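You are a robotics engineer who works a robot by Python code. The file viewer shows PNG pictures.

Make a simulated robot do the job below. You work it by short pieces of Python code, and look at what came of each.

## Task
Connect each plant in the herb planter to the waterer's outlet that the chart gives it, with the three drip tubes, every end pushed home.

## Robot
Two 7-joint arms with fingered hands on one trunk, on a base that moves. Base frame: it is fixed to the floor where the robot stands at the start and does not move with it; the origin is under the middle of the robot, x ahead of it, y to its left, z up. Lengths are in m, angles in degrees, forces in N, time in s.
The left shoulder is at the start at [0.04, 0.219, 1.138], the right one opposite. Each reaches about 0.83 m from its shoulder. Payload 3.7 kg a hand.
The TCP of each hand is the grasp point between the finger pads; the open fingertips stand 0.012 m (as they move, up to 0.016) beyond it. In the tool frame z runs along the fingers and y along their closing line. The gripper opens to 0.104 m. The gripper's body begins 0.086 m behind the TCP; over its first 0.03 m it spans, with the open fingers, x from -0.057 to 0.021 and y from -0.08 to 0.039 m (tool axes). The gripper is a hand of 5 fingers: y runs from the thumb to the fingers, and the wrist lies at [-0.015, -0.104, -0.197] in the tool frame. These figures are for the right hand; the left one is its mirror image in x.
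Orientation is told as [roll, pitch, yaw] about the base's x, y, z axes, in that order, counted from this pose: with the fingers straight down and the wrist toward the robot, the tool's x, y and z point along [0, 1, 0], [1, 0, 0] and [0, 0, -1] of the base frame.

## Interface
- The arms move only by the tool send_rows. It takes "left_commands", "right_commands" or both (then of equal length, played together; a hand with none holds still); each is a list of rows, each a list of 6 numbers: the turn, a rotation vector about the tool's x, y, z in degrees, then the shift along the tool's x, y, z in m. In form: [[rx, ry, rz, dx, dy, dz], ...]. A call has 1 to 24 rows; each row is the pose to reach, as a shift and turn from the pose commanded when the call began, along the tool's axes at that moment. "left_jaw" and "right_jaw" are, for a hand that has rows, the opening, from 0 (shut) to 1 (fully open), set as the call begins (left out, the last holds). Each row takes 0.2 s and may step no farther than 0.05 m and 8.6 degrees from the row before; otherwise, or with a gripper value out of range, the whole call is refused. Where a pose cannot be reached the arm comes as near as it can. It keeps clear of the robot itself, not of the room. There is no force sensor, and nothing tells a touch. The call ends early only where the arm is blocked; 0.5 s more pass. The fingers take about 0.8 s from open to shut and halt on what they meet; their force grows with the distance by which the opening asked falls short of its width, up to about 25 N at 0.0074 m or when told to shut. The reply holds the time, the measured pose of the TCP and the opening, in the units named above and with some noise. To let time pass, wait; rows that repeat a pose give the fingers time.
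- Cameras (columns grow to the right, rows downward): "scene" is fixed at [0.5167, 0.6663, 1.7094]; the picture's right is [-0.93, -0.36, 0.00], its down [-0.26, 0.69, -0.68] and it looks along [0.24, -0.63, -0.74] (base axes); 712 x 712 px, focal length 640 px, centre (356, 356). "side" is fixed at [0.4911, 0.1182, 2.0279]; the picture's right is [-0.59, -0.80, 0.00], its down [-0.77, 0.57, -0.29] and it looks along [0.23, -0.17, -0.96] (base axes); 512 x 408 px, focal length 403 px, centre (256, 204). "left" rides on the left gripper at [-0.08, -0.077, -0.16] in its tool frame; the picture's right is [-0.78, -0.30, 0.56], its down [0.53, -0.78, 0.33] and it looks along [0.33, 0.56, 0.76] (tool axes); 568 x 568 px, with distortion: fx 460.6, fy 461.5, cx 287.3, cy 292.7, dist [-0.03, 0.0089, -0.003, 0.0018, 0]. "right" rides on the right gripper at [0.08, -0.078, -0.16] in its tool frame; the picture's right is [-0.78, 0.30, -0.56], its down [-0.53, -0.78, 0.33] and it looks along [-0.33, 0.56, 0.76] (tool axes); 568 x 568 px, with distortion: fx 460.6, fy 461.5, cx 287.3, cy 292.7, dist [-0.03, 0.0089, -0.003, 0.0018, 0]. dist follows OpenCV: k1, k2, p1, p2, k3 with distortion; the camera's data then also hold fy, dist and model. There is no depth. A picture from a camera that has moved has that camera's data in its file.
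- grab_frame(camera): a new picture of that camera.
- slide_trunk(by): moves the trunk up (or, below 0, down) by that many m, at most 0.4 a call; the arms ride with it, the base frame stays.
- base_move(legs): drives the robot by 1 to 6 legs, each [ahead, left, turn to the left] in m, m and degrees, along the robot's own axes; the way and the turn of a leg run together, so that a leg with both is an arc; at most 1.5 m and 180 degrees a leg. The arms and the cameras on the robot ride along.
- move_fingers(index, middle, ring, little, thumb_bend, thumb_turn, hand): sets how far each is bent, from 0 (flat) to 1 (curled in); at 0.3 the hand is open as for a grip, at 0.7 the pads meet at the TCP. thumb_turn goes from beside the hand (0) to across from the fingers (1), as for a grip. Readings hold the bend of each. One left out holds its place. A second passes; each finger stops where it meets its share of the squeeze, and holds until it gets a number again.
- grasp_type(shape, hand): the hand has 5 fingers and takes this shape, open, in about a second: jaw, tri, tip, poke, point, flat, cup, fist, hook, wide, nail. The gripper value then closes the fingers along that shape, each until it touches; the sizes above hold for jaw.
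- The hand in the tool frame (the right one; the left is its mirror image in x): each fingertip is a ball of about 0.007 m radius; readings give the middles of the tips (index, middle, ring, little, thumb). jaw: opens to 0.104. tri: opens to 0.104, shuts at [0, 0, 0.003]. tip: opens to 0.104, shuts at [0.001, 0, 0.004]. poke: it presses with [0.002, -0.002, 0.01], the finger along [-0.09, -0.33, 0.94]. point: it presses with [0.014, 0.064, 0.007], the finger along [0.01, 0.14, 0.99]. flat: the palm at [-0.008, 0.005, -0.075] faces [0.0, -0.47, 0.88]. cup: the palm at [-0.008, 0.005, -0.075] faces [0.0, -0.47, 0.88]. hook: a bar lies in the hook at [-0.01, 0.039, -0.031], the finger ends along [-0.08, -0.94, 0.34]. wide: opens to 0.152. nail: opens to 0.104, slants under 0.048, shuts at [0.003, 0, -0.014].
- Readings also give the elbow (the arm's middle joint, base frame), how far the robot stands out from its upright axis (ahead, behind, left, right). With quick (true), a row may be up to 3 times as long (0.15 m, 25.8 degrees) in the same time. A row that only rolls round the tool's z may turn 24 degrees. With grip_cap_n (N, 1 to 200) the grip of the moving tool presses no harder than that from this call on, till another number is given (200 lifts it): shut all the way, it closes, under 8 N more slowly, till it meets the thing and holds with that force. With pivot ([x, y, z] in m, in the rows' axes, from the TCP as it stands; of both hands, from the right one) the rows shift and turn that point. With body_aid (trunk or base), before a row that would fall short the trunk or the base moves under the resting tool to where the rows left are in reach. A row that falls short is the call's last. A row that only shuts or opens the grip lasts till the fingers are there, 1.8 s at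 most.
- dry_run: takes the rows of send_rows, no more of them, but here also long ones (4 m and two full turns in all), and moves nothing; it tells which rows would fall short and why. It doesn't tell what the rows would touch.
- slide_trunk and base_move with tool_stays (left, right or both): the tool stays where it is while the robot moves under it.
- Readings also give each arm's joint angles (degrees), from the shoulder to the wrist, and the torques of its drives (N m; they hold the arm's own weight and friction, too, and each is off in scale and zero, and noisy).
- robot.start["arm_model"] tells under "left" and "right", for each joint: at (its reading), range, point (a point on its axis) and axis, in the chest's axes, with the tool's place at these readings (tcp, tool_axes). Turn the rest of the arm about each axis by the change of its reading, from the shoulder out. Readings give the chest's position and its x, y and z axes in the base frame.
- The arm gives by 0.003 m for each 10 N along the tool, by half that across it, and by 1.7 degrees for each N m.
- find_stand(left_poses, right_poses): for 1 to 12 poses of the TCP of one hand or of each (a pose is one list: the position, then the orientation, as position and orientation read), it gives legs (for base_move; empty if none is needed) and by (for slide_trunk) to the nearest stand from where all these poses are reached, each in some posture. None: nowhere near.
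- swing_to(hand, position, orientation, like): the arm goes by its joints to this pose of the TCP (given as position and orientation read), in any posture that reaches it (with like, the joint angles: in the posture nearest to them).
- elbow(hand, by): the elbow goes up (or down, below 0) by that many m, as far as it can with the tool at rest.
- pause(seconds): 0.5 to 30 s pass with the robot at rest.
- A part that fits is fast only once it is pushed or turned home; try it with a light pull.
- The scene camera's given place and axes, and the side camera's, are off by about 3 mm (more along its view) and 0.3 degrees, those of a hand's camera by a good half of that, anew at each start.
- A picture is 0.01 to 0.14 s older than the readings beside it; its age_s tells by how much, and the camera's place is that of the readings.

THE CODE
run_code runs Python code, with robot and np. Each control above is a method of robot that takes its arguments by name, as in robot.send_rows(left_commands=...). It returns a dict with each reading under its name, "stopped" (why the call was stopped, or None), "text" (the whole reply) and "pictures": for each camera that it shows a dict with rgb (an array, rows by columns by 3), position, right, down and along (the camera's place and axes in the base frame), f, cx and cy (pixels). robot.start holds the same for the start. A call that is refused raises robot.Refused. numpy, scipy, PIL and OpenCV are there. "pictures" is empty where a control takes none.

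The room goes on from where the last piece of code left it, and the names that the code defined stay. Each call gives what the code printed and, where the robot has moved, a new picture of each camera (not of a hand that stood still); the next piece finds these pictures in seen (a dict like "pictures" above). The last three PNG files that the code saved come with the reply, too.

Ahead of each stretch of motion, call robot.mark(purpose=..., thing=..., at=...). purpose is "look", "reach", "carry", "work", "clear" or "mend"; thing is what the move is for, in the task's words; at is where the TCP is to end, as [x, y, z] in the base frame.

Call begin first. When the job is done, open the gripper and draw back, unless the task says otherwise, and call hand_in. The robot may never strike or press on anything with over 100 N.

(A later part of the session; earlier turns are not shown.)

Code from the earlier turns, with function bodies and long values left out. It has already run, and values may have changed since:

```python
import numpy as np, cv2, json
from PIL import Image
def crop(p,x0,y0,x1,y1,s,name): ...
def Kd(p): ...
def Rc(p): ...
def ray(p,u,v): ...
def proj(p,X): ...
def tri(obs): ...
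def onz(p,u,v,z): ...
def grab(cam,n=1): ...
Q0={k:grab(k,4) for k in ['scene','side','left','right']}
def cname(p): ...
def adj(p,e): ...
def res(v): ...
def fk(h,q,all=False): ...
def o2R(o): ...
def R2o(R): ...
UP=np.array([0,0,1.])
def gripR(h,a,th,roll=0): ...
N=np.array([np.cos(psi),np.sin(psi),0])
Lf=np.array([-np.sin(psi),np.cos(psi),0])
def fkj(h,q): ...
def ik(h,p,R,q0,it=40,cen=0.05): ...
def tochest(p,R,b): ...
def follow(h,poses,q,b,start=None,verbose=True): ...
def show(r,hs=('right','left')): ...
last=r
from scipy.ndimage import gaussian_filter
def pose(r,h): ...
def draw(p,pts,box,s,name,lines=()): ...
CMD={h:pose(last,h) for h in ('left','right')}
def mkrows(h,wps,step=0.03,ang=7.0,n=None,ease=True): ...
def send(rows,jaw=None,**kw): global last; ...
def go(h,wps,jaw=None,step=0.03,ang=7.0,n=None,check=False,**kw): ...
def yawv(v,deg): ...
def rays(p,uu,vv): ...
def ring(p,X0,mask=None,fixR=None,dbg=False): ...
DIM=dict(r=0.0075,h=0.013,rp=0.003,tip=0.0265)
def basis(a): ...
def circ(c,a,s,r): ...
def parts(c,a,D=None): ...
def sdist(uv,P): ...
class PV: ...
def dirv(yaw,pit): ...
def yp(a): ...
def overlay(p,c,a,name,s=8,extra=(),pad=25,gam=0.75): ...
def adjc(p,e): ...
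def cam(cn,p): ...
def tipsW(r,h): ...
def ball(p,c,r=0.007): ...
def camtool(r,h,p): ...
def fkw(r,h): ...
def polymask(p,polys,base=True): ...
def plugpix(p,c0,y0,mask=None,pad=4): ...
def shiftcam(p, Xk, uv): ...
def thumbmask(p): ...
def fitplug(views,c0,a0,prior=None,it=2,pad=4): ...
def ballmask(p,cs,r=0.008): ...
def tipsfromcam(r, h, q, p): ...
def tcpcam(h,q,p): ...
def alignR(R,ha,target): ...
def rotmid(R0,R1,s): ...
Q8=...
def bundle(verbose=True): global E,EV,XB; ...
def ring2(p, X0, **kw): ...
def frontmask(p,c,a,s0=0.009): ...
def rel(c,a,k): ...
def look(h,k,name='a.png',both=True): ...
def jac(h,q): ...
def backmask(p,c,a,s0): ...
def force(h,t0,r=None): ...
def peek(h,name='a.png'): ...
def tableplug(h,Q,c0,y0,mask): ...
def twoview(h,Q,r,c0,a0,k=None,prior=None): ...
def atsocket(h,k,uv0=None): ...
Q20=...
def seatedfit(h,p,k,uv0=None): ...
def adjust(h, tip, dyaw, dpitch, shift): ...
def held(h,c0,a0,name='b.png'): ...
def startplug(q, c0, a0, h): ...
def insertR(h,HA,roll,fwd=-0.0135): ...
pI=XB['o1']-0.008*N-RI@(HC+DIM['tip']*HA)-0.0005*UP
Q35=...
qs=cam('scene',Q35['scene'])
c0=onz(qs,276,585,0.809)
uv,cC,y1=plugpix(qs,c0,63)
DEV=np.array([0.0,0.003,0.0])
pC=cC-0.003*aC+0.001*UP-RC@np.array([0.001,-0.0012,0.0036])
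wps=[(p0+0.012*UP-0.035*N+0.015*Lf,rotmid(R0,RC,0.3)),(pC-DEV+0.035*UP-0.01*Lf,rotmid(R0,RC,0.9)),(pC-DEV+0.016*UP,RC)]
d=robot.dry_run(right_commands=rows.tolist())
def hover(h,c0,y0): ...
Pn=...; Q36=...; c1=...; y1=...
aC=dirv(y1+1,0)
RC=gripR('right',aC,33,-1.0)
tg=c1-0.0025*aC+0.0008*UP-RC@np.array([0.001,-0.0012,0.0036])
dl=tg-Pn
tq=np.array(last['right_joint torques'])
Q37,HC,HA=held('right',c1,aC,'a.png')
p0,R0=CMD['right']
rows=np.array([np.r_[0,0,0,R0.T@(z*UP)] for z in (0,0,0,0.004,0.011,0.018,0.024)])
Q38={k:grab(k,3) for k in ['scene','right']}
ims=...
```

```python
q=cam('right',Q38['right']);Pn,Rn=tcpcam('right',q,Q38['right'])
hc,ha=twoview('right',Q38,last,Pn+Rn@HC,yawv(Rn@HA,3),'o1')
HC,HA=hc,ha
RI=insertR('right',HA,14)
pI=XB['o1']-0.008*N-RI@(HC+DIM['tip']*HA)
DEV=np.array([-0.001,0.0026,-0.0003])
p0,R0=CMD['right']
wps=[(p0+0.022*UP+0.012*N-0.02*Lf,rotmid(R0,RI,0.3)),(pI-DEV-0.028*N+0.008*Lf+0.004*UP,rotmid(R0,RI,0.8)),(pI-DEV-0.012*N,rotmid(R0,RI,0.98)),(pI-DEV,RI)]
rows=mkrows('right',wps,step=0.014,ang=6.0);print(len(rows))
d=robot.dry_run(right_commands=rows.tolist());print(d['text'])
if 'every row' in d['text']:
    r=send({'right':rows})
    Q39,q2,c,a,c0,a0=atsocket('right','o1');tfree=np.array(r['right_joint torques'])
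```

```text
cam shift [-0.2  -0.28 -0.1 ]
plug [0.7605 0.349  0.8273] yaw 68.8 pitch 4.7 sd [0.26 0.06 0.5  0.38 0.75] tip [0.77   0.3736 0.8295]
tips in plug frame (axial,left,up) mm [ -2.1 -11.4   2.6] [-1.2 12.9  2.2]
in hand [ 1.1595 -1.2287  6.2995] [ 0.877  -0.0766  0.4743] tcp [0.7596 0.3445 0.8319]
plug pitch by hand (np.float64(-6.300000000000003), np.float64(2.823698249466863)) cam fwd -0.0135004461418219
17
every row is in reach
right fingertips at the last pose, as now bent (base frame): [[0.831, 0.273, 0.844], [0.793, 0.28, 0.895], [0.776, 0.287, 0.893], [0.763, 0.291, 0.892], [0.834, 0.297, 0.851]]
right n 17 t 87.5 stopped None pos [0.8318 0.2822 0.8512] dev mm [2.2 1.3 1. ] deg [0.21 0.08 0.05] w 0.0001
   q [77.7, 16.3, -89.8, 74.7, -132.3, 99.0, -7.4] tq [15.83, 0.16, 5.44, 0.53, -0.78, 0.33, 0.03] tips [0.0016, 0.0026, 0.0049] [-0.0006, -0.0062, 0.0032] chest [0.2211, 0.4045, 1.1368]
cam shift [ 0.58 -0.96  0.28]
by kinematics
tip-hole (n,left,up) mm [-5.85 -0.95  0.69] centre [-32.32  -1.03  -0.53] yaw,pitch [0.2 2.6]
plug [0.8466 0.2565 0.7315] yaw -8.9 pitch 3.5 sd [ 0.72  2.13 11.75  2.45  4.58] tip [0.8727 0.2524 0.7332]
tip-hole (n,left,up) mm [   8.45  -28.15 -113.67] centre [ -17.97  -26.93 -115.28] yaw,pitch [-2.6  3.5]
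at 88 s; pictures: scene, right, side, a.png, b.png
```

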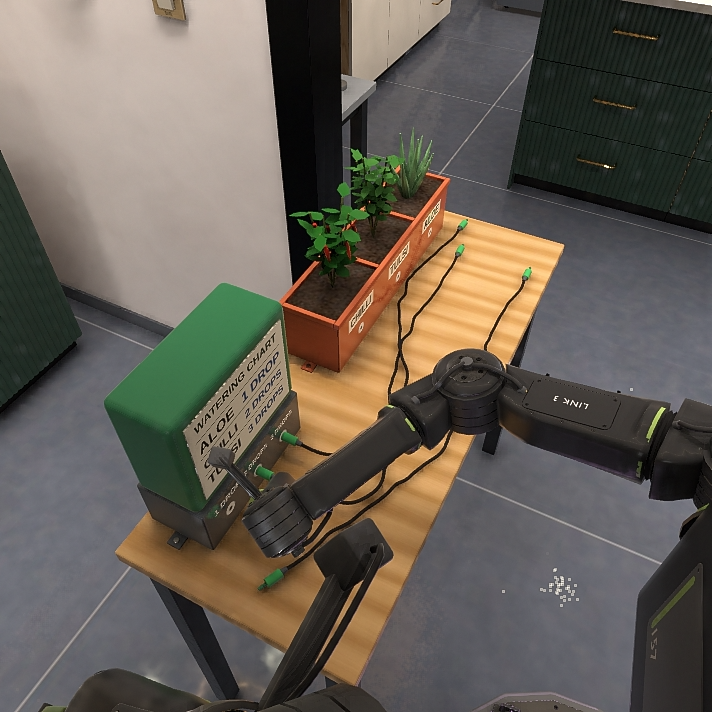

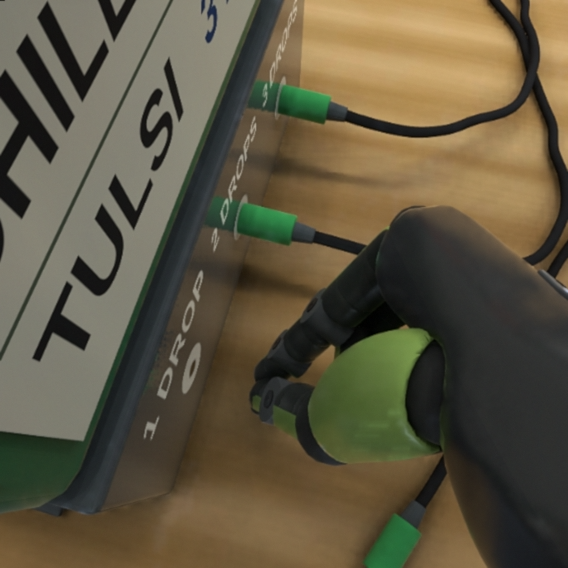

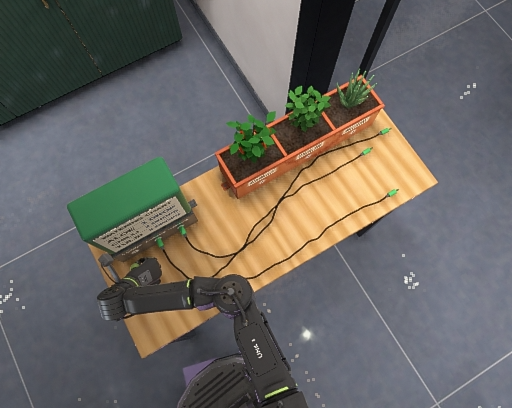

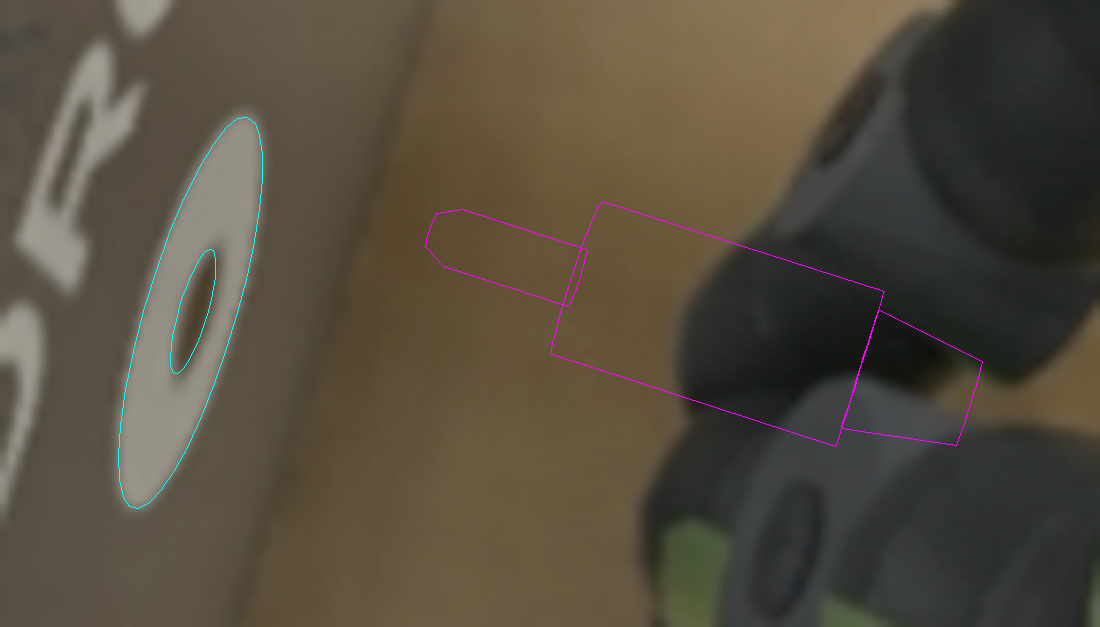

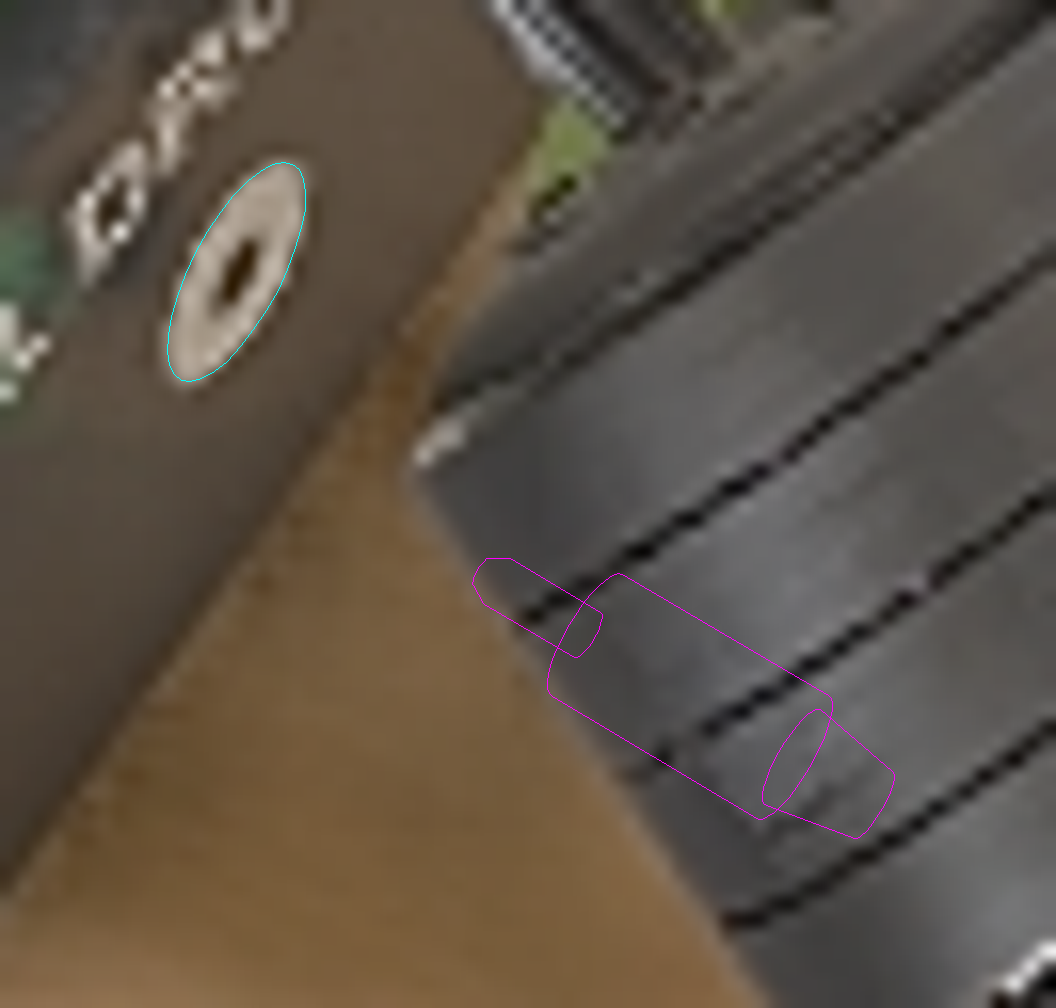

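```python
qs=cam('scene',Q39['scene'])
c0=onz(qs,272,579,0.809);uv,cC,y1=plugpix(qs,c0,62);print(cC,y1)
crop(Q39['scene'],220,400,500,620,4,'a.png')
crop(Q39['right'],330,0,568,330,3.2,'b.png')
crop(Q36['right'],400,100,568,330,4,'c.png')
```

```text
[0.7693 0.3429 0.809 ] 60.269751134117634
at 88 s; pictures: a.png, b.png, c.png
```

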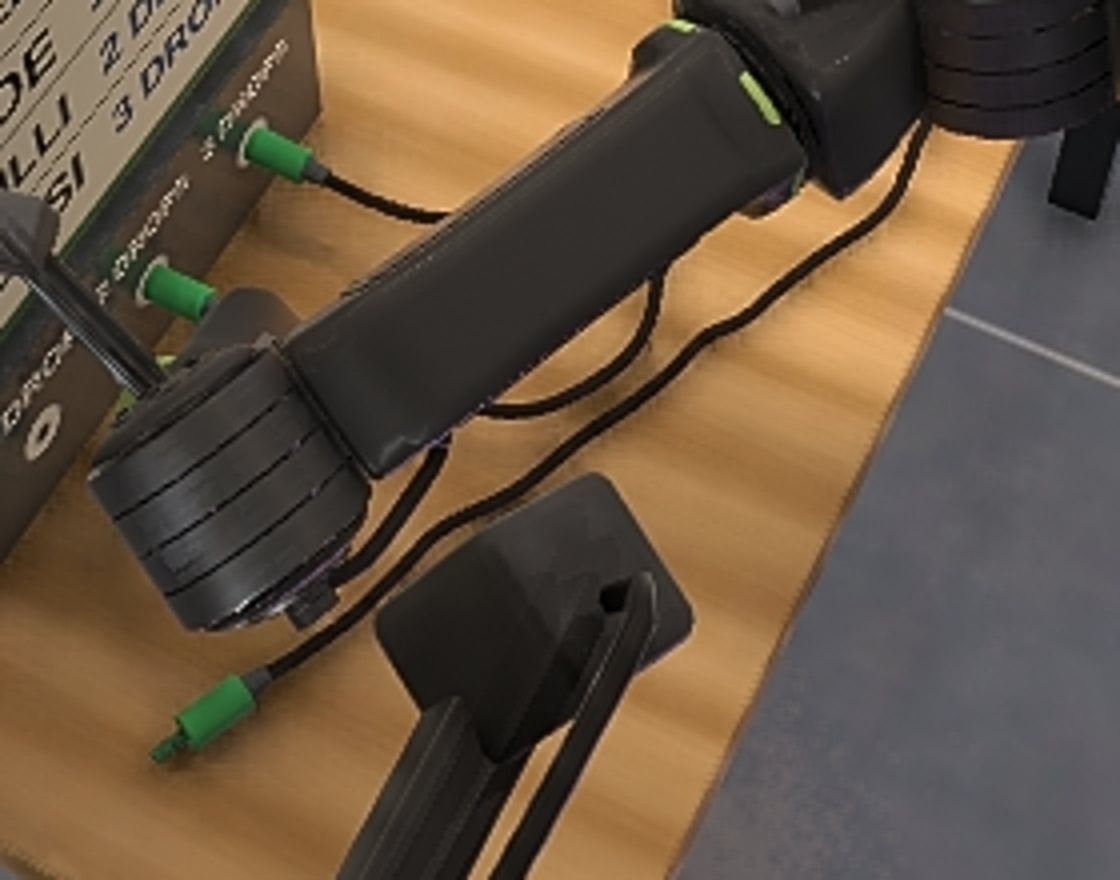

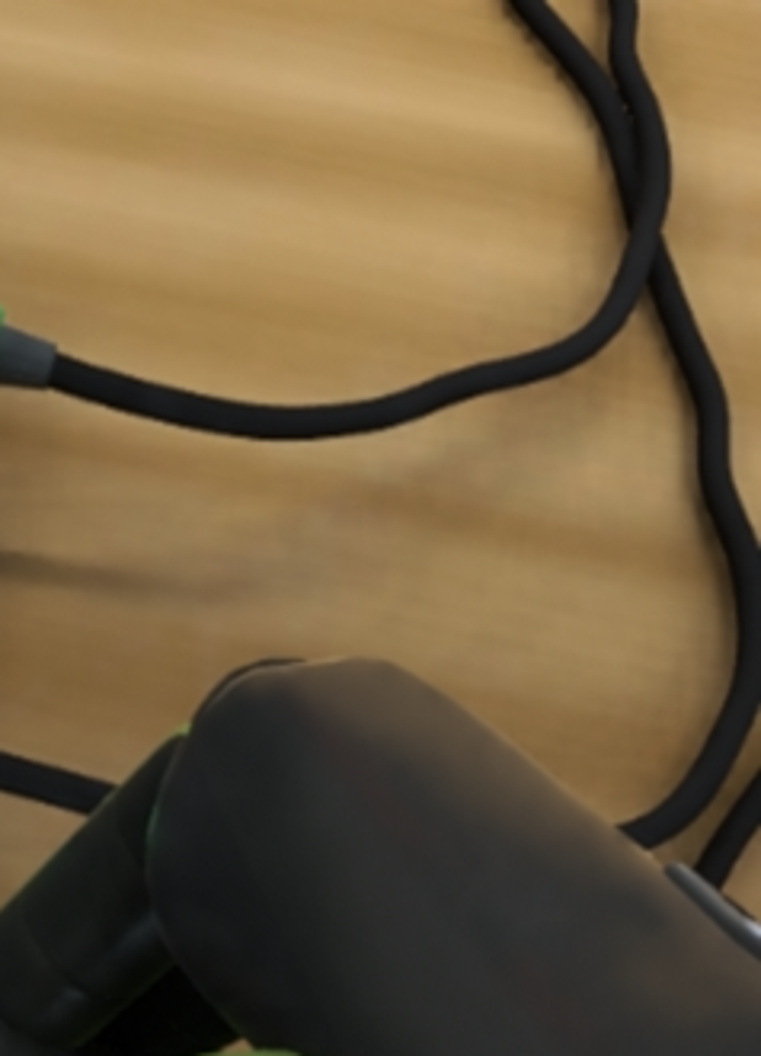

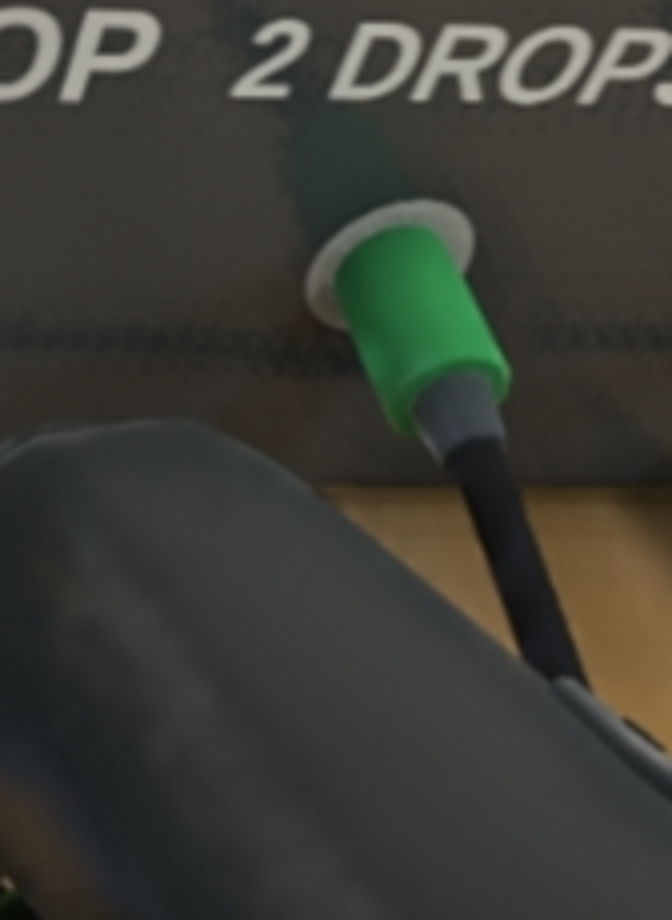

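```python
aC=dirv(y1,0);RC=gripR('right',aC,33,-1.0)
DEV=np.array([0.0,0.0025,0.0])
pC=cC-0.003*aC+0.001*UP-RC@np.array([0.001,-0.0012,0.0036])
robot.mark(purpose='mend',thing='dropped waterer end of the front drip tube',at=pC.tolist())
p0,R0=CMD['right']
wps=[(p0+0.012*UP-0.035*N+0.015*Lf,rotmid(R0,RC,0.3)),(pC-DEV+0.035*UP-0.01*Lf,rotmid(R0,RC,0.9)),(pC-DEV+0.016*UP,RC)]
rows=mkrows('right',wps,step=0.02,ang=7.2)
r=send({'right':rows},{'right':0.27},grip_cap_n=10)
Q40,c1,y1,Pn=hover('right',cC,y1)
def deepgrip(h,c1,y1,Pn,cap,back=0.0025,press=0.0045,th=33,roll=-1.0):
    sg=1 if h=='right' else -1
    aC=dirv(y1+sg,0);RC=gripR(h,aC,th,roll*sg)
    tg=c1-back*aC+0.0008*UP-RC@np.array([0.001*sg,-0.0012,0.0036]);print((tg-Pn)*1000)
    p0,R0=CMD[h];dl=tg-Pn;tq=np.array(last[h+'_joint torques'])
    r=go(h,[(p0+dl*[1,1,0.5],RC),(p0+dl,RC)],n=3);force(h,tq)
    r=send({h:np.zeros((1,6))},{h:0.0},grip_cap_n=1.5);force(h,tq)
    p0,R0=CMD[h];r=go(h,[(p0-press*UP,R0)],n=2);force(h,tq)
    out=held(h,c1,aC,'a.png')
    p0,R0=CMD[h]
    rows=np.array([np.r_[0,0,0,R0.T@(z*UP)] for z in (0,0,0.004,0.011,0.018,0.024)])
    r=send({h:rows},{h:0.0},grip_cap_n=cap)
    return out
def strip(Qs,h,name='c.png'):
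    box=(190,335,330,445) if h=='right' else (245,335,385,445)
    ims=[np.array(Image.fromarray((255*(p['rgb']/255.)**0.7).astype(np.uint8)).crop(box).resize((140*4,110*4),Image.LANCZOS)) for p in Qs]
    if len(ims)%2:ims.append(ims[-1]*0)
    Image.fromarray(np.vstack([np.hstack(ims[i:i+2]) for i in range(0,len(ims),2)])).save(name)
Q41,HC,HA=deepgrip('right',c1,y1,Pn,20)
seq=[Q41['right'],grab('right',3)]
for i in range(2):
    r=robot.pause(seconds=2.0);last=r;print(r['t'],r['right_grip_width'],r['right_fingertips'][0],r['right_fingertips'][4],r['right_bend']);seq.append(grab('right',3))
strip(seq,'right')
```

```text
right n 13 t 91.3 stopped None pos [0.7674 0.3372 0.8264] dev mm [ 0.   2.5 -2.1] deg [0.24 0.21 0.03] w 0.0274
   q [80.3, 35.0, -107.6, 106.6, -157.7, 62.7, -40.5] tq [14.01, 0.05, 6.34, 0.37, -0.9, 0.04, -0.04] tips [0.0003, 0.0216, 0.0039] [-0.0004, -0.0219, 0.0034] chest [0.2207, 0.404, 1.1368]
[0.769  0.3424 0.809 ] 60.38080639957691 [0.7678 0.3363 0.827 ]
[ -0.364    0.9346 -14.7378]
right n 3 t 92.4 stopped None pos [0.768  0.3374 0.8128] dev mm [ 1.   1.7 -1. ] deg [ 0.23  0.21 -0.28] w 0.0274
   q [78.8, 34.5, -108.0, 105.1, -159.4, 61.1, -40.3] tq [13.74, 0.73, 5.98, 0.74, -0.88, 0.17, -0.02] tips [0.0003, 0.0216, 0.0039] [-0.0004, -0.0219, 0.0034] chest [0.2205, 0.404, 1.1368]
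force n,l,up [-1.2 -1.1  1. ]
right n 1 t 93.6 stopped None pos [0.768  0.3374 0.8127] dev mm [ 1.   1.7 -1.1] deg [ 0.23  0.21 -0.28] w 0.01
   q [78.8, 34.5, -108.0, 105.2, -159.5, 61.2, -40.3] tq [13.22, 0.25, 6.05, 0.48, -0.94, 0.13, -0.03] tips [0.0017, 0.0102, 0.0039] [-0.0001, -0.0167, 0.0026] chest [0.2206, 0.4041, 1.1368]
force n,l,up [-0.  -0.3 -0.1]
right n 2 t 94.3 stopped None pos [0.7683 0.3385 0.8122] dev mm [1.3 2.8 2.9] deg [ 0.32  0.17 -0.38] w 0.0108
   q [78.6, 34.4, -108.0, 104.8, -159.6, 60.8, -40.3] tq [11.59, -0.11, 4.71, -0.16, -0.52, 0.03, -0.17] tips [0.0017, 0.0102, 0.0039] [0.001, -0.0159, 0.0038] chest [0.2186, 0.404, 1.1372]
force n,l,up [ 1.5  1.  -5.3]
plug [0.7677 0.3447 0.8088] yaw 61.3 pitch 2.8 sd [0.1  0.05 0.19 0.33 0.71] tip [0.7804 0.3679 0.8101]
tips in plug frame (axial,left,up) mm [ -0.9 -13.4   0.6] [-1.5 12.7 -0. ]
in hand [ 2.2627 -3.2087  4.7148] [ 0.8624 -0.0024  0.5063]
right n 6 t 96.0 stopped None pos [0.7681 0.3387 0.8343] dev mm [1.1 3.  1. ] deg [ 0.23  0.21 -0.38] w 0.0082
   q [81.0, 35.2, -107.0, 107.2, -156.7, 62.6, -41.9] tq [13.39, -0.23, 6.59, 0.09, -0.95, 0.08, 0.03] tips [0.0025, 0.009, 0.0047] [0.0004, -0.015, 0.0033] chest [0.2199, 0.4038, 1.1362]
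98.0 0.0081 [0.0025, 0.009, 0.0047] [0.0013, -0.0154, 0.0032] [0.67, 1.0, 1.0, 1.0, 0.65, 1.0]
100.0 0.0081 [0.0025, 0.009, 0.0047] [0.0013, -0.0154, 0.0032] [0.67, 1.0, 1.0, 1.0, 0.65, 1.0]
at 100 s; pictures: scene, right, side, a.png, c.png
```

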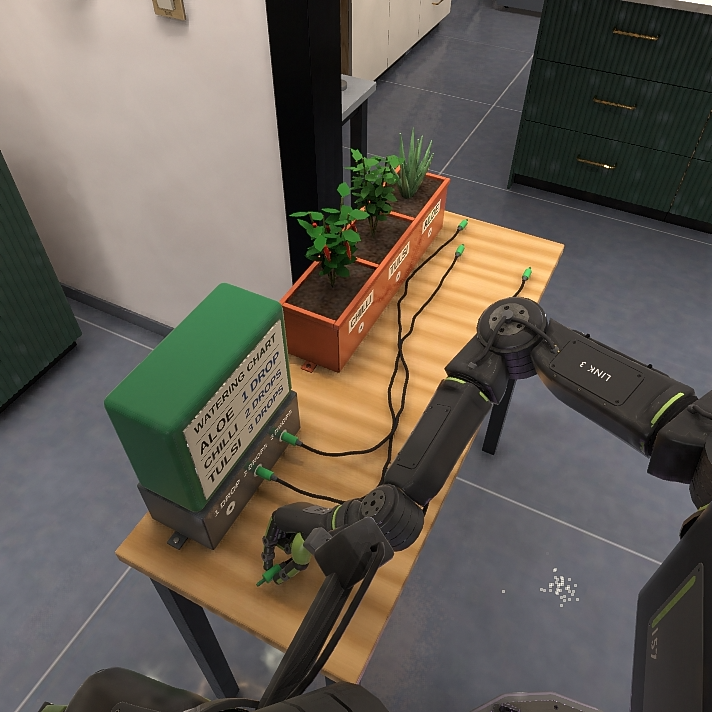

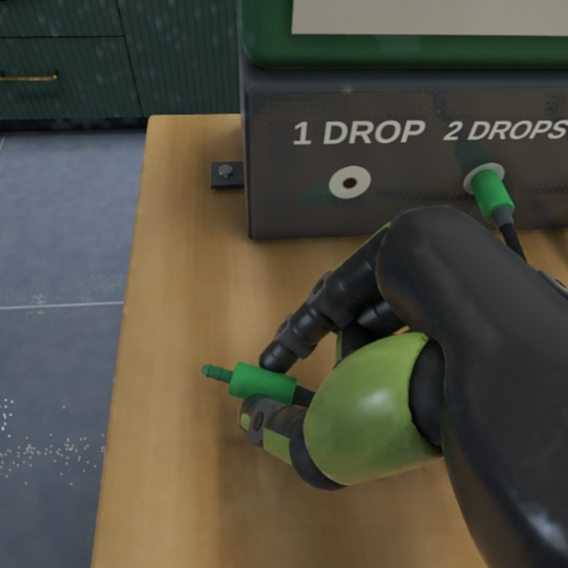

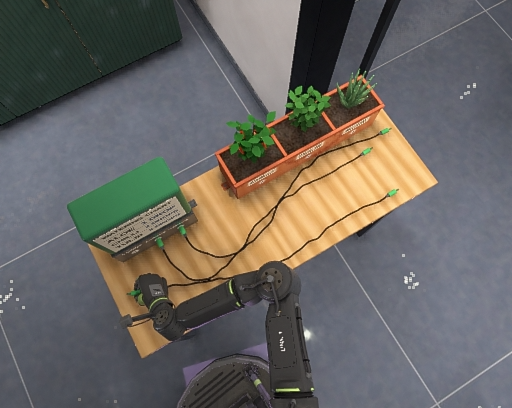

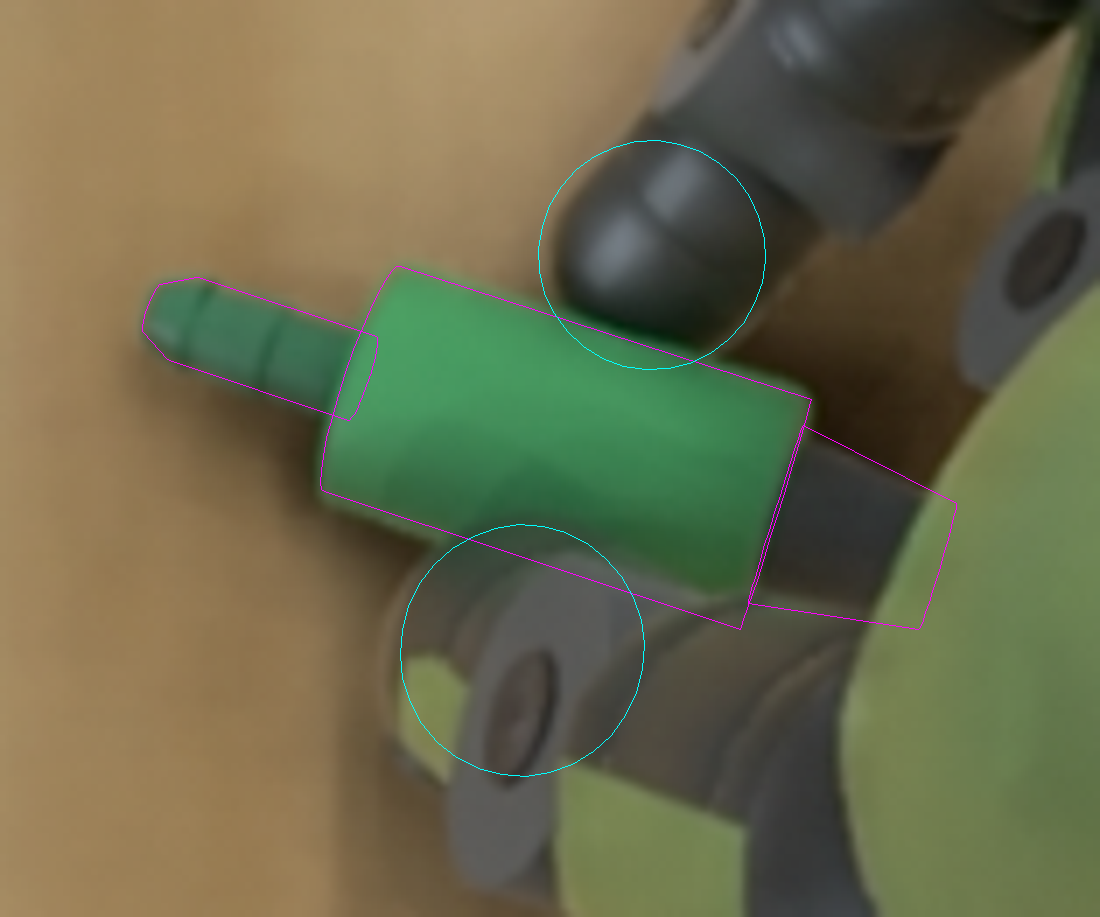

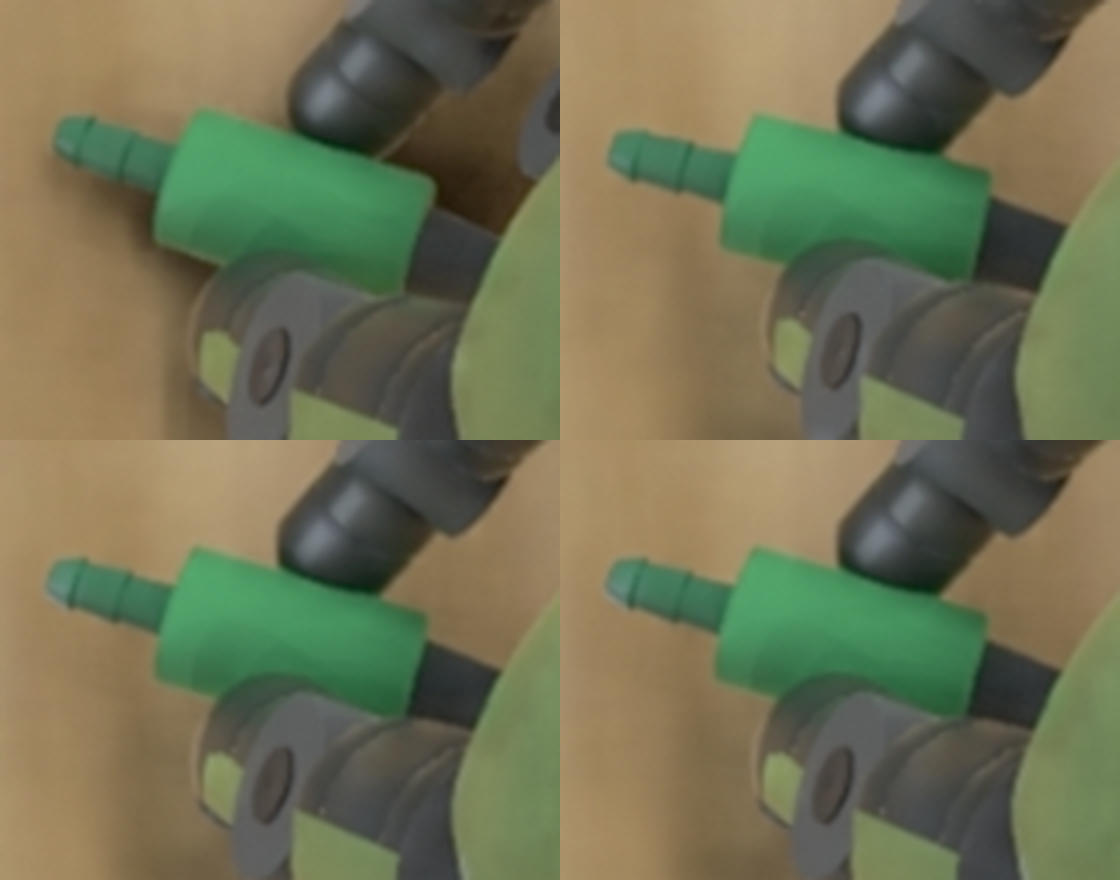

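```python
Q42={'right':seq[-1],'scene':grab('scene',4)}
q=cam('right',Q42['right']);Pn,Rn=tcpcam('right',q,Q42['right'])
hc,ha=twoview('right',Q42,last,Pn+Rn@HC,dirv(64,10),'o1')
overlay(q,Pn+Rn@hc,Rn@ha,'b.png',pad=15)
b=Q42['scene'];Image.fromarray((255*(b['rgb']/255.)**0.6).astype(np.uint8)).crop((240,490,350,600)).resize((1100,1100),Image.LANCZOS).save('c.png')
```

```text
cam shift [ 0.04 -0.03  0.06]
plug [0.7682 0.3454 0.8303] yaw 63.6 pitch 4.3 sd [0.28 0.05 0.54 0.38 0.77] tip [0.7799 0.3691 0.8322]
tips in plug frame (axial,left,up) mm [ -0.8 -11.6   1.2] [-1.5 12.9  1.5]
in hand [ 2.2408 -2.6349  5.738 ] [ 0.8768 -0.0419  0.4791] tcp [0.768  0.3398 0.8339]
at 100 s; pictures: a.png, b.png, c.png
```

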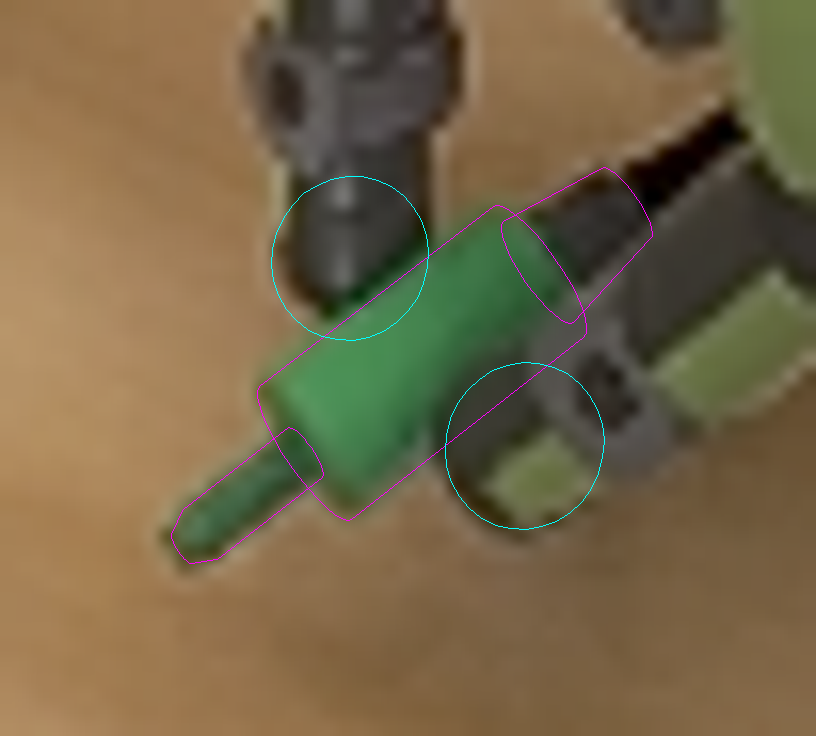

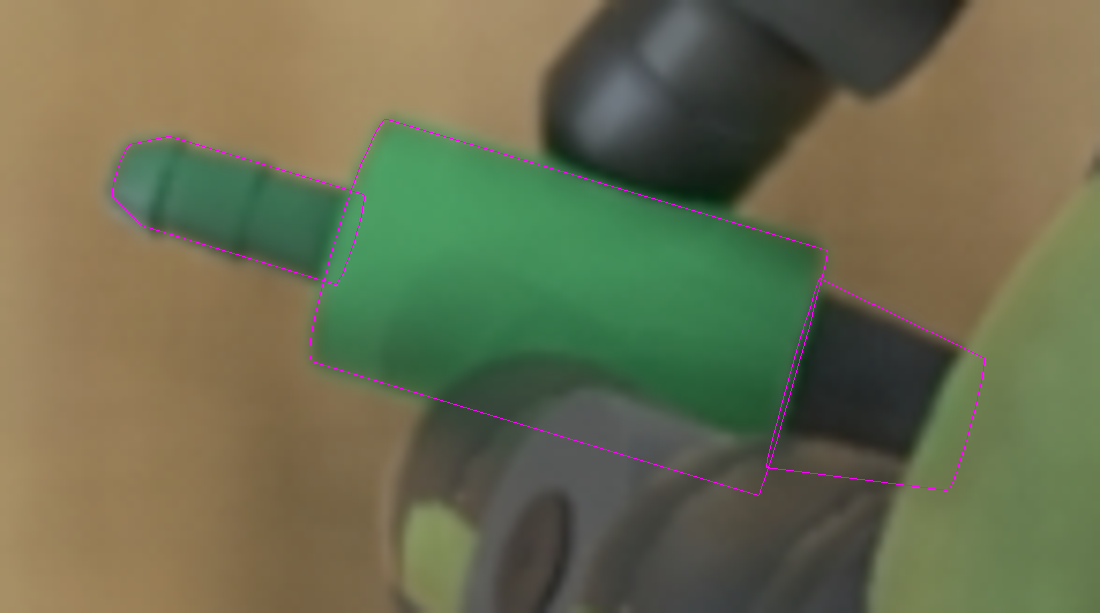

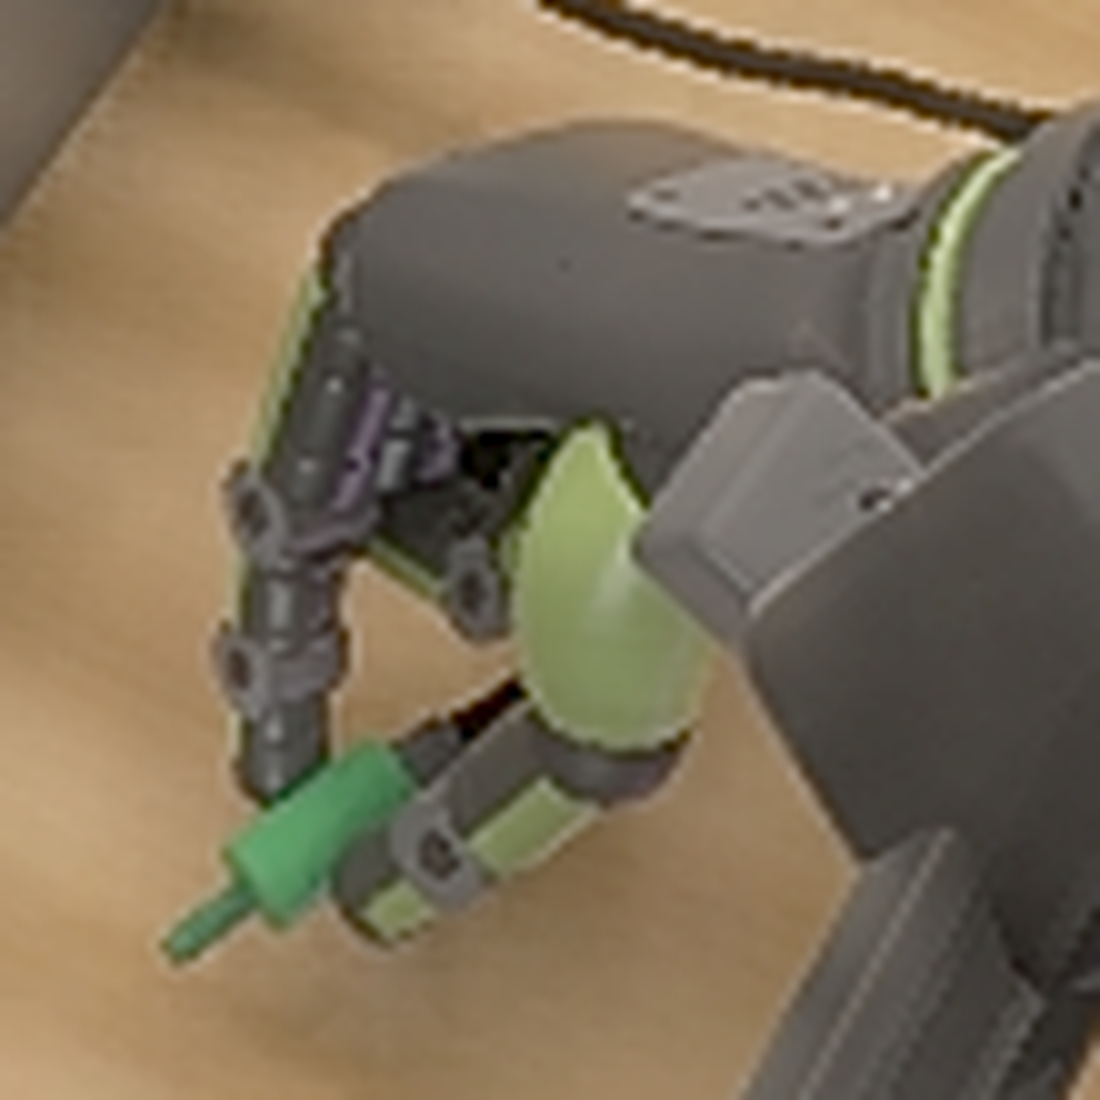

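```python
HC,HA=hc,ha
RI=insertR('right',HA,16)
pI=XB['o1']-0.008*N-RI@(HC+DIM['tip']*HA)
DEV=np.array([0.0,0.0026,0.0])
robot.mark(purpose='carry',thing='front drip tube to the 1 DROP outlet',at=pI.tolist())
p0,R0=CMD['right'];Rs=R0.copy()
W=[(p0+0.018*UP-0.002*N-0.02*Lf,rotmid(R0,RI,0.35)),(pI-DEV-0.04*N+0.008*Lf+0.002*UP,rotmid(R0,RI,0.7)),(pI-DEV-0.022*N,rotmid(R0,RI,0.95)),(pI-DEV,RI)]
seq=[seq[-1]]
for w in W[:2]:
    r=go('right',[w],step=0.012,ang=6);seq.append(grab('right',3))
    if r['right_grip_width']<0.006:break
strip(seq,'right')
```

```text
plug pitch by hand (np.float64(-6.300000000000002), np.float64(1.6008855839478497)) cam fwd -0.013500212047968063
right n 6 t 101.7 stopped None pos [0.7655 0.3198 0.8513] dev mm [2.7 3.8 0. ] deg [-0.12  0.03 -0.14] w 0.0077
   q [80.0, 31.6, -101.3, 107.9, -148.7, 82.6, -26.0] tq [13.47, -0.03, 6.31, 0.28, -1.05, 0.26, 0.03] tips [0.0008, 0.0093, 0.0041] [0.002, -0.014, 0.0031] chest [0.2213, 0.4044, 1.1392]
right n 6 t 103.3 stopped None pos [0.7894 0.2969 0.8506] dev mm [ 0.4  4.9 -0.5] deg [ 0.24  0.16 -0.15] w 0.0075
   q [77.9, 26.0, -94.6, 96.4, -139.3, 93.1, -14.3] tq [14.29, -0.26, 6.38, 0.23, -0.81, 0.16, 0.02] tips [0.0023, 0.0106, 0.0048] [0.0014, -0.0139, 0.0024] chest [0.2215, 0.4047, 1.1392]
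at 103 s; pictures: scene, right, side, c.png
```

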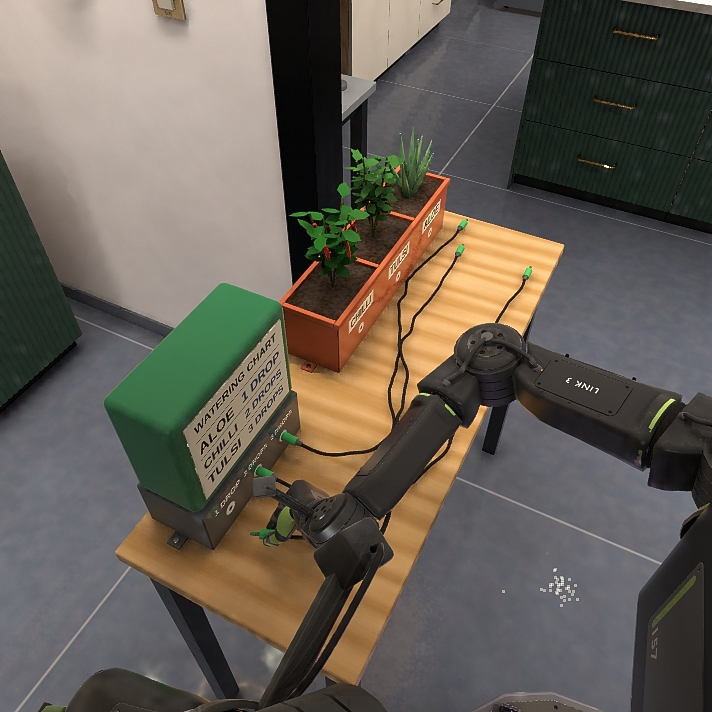

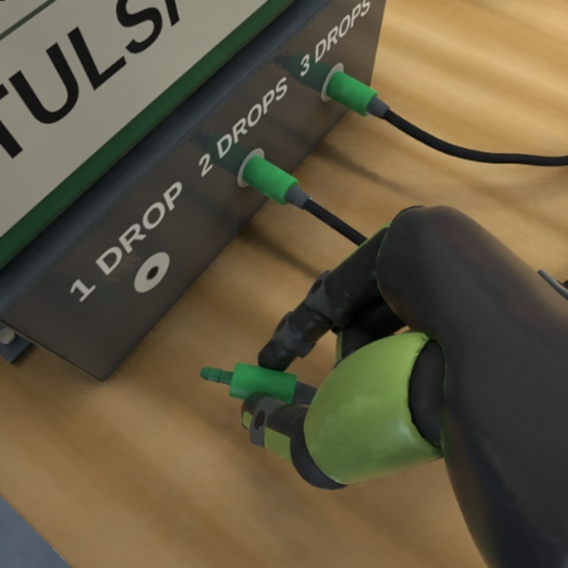

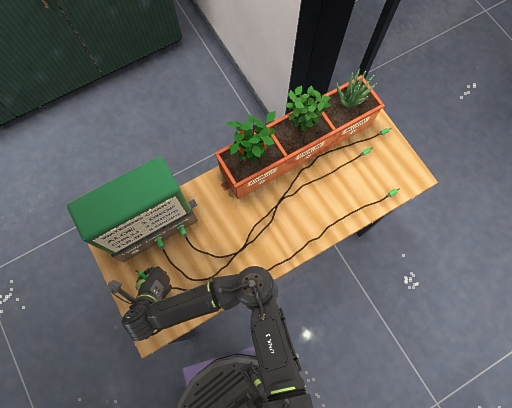

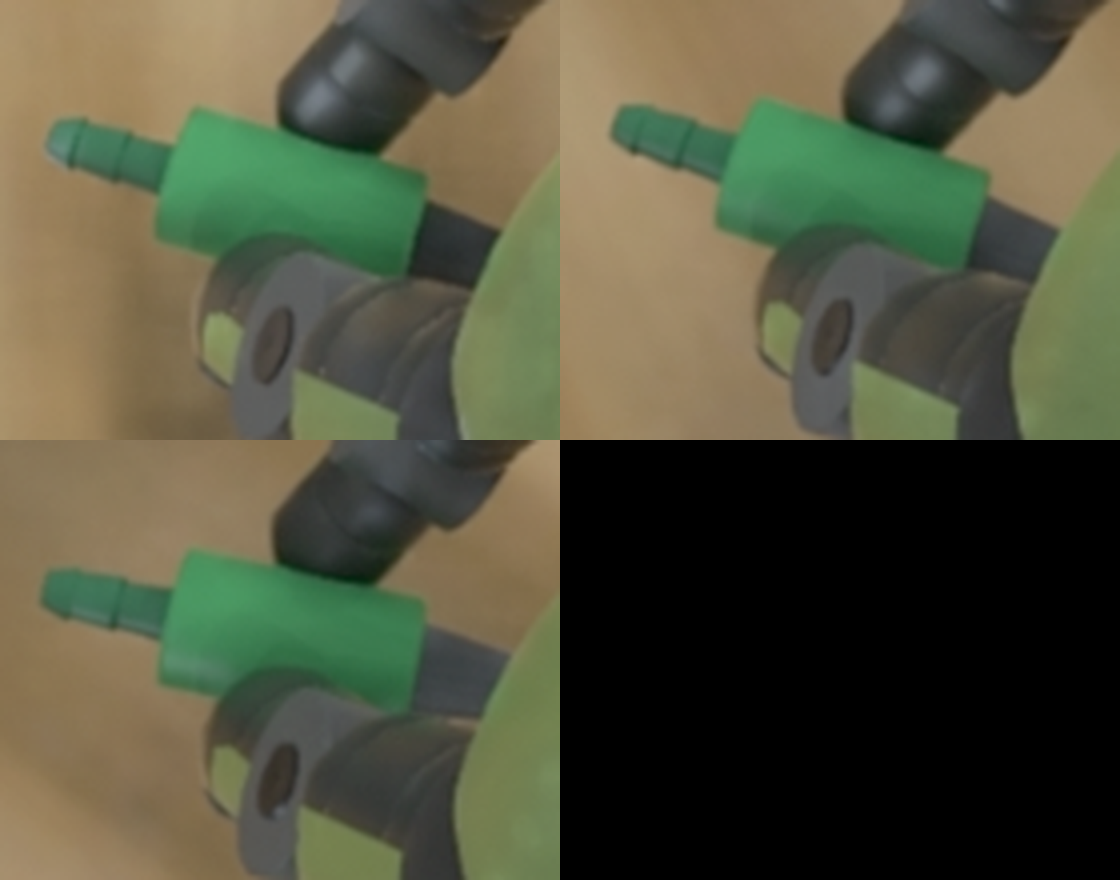

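```python
from scipy.ndimage import map_coordinates
from scipy.interpolate import splprep,splev
def topview(p,z=0.8045,res=0.001,nr=(-0.30,0.05),lr=(-0.72,0.47)):
    # rows: along -N (down = toward the robot), columns: along -Lf
    O=XB['o2']*[1,1,0]-Lf*(XB['o2']@Lf)+z*UP
    nn,ll=np.meshgrid(np.arange(nr[1],nr[0],-res),np.arange(lr[1],lr[0],-res),indexing='ij')
    Pw=O+nn[...,None]*N+ll[...,None]*Lf
    uv=proj(p,Pw.reshape(-1,3)).reshape(nn.shape+(2,)).astype(np.float32)-0.5
    return cv2.remap(p['rgb'],uv[...,0],uv[...,1],cv2.INTER_CUBIC),Pw
im,Pw=topview(cam('side',Q0['side']));im2,_=topview(cam('scene',Q0['scene']))
Image.fromarray(np.vstack([im,im2])).save('a.png')
def nl(Xp): return np.array([(Xp-XB['o2'])@N,Xp@Lf])
for k in XB:print(k,nl(XB[k]).round(4))
for I,nm in((im,'side'),(im2,'scene')):
  g=gaussian_filter(I.astype(float).sum(2),1.5)
  for t in 'ABC':
    a,b=nl(XB[t+'L']),nl(XB[t+'R']);c0=int((0.47-a[1]+0.026)/0.001);c1=int((0.47-b[1]-0.026)/0.001);rr=(0.05-a[0])/0.001;pts=[]
    for cc in range(c0,c1,3):
        lo=int(rr)-5;w=np.clip(np.median(g[lo-8:lo+20,cc])-g[lo:lo+12,cc],0,None)**3
        if w.sum()>0: rr=lo+(w*np.arange(12)).sum()/w.sum()
        pts.append((cc,rr))
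    pts=np.array(pts,float);pts[:,1]=gaussian_filter(pts[:,1],2,mode='nearest')
    print(nm,t,'arc boot-boot',np.linalg.norm(np.diff(pts,axis=0),axis=1).sum()+(c1-pts[-1,0])+6,'chord',np.linalg.norm(a-b)*1000-46)
Q43={k:grab(k,4) for k in ['scene','side']}
crop(Q43['scene'],230,420,470,600,4.5,'b.png');crop(Q43['side'],110,220,290,340,6,'c.png')
```

```text
AL [-0.0359  0.3733]
AR [-0.0354 -0.4791]
BL [-0.1142  0.4475]
BR [-0.07  -0.405]
CL [-0.2324  0.3923]
CR [-0.23   -0.4603]
aloe [ 0.     -0.3998]
chilli [-0.0001 -0.0599]
o1 [-0.      0.3748]
o2 [0.     0.2998]
o3 [0.     0.2248]
tulsi [-0.0001 -0.2298]
side A arc boot-boot 815.0894799576953 chord 806.3502250347689
side B arc boot-boot 815.1978779080252 chord 807.6012403518201
side C arc boot-boot 815.5880063482576 chord 806.6178948096068
scene A arc boot-boot 815.0531346903459 chord 806.3502250347689
scene B arc boot-boot 815.1093105131404 chord 807.6012403518201
scene C arc boot-boot 815.5716901221745 chord 806.6178948096068
at 105 s; pictures: a.png, b.png, c.png
```

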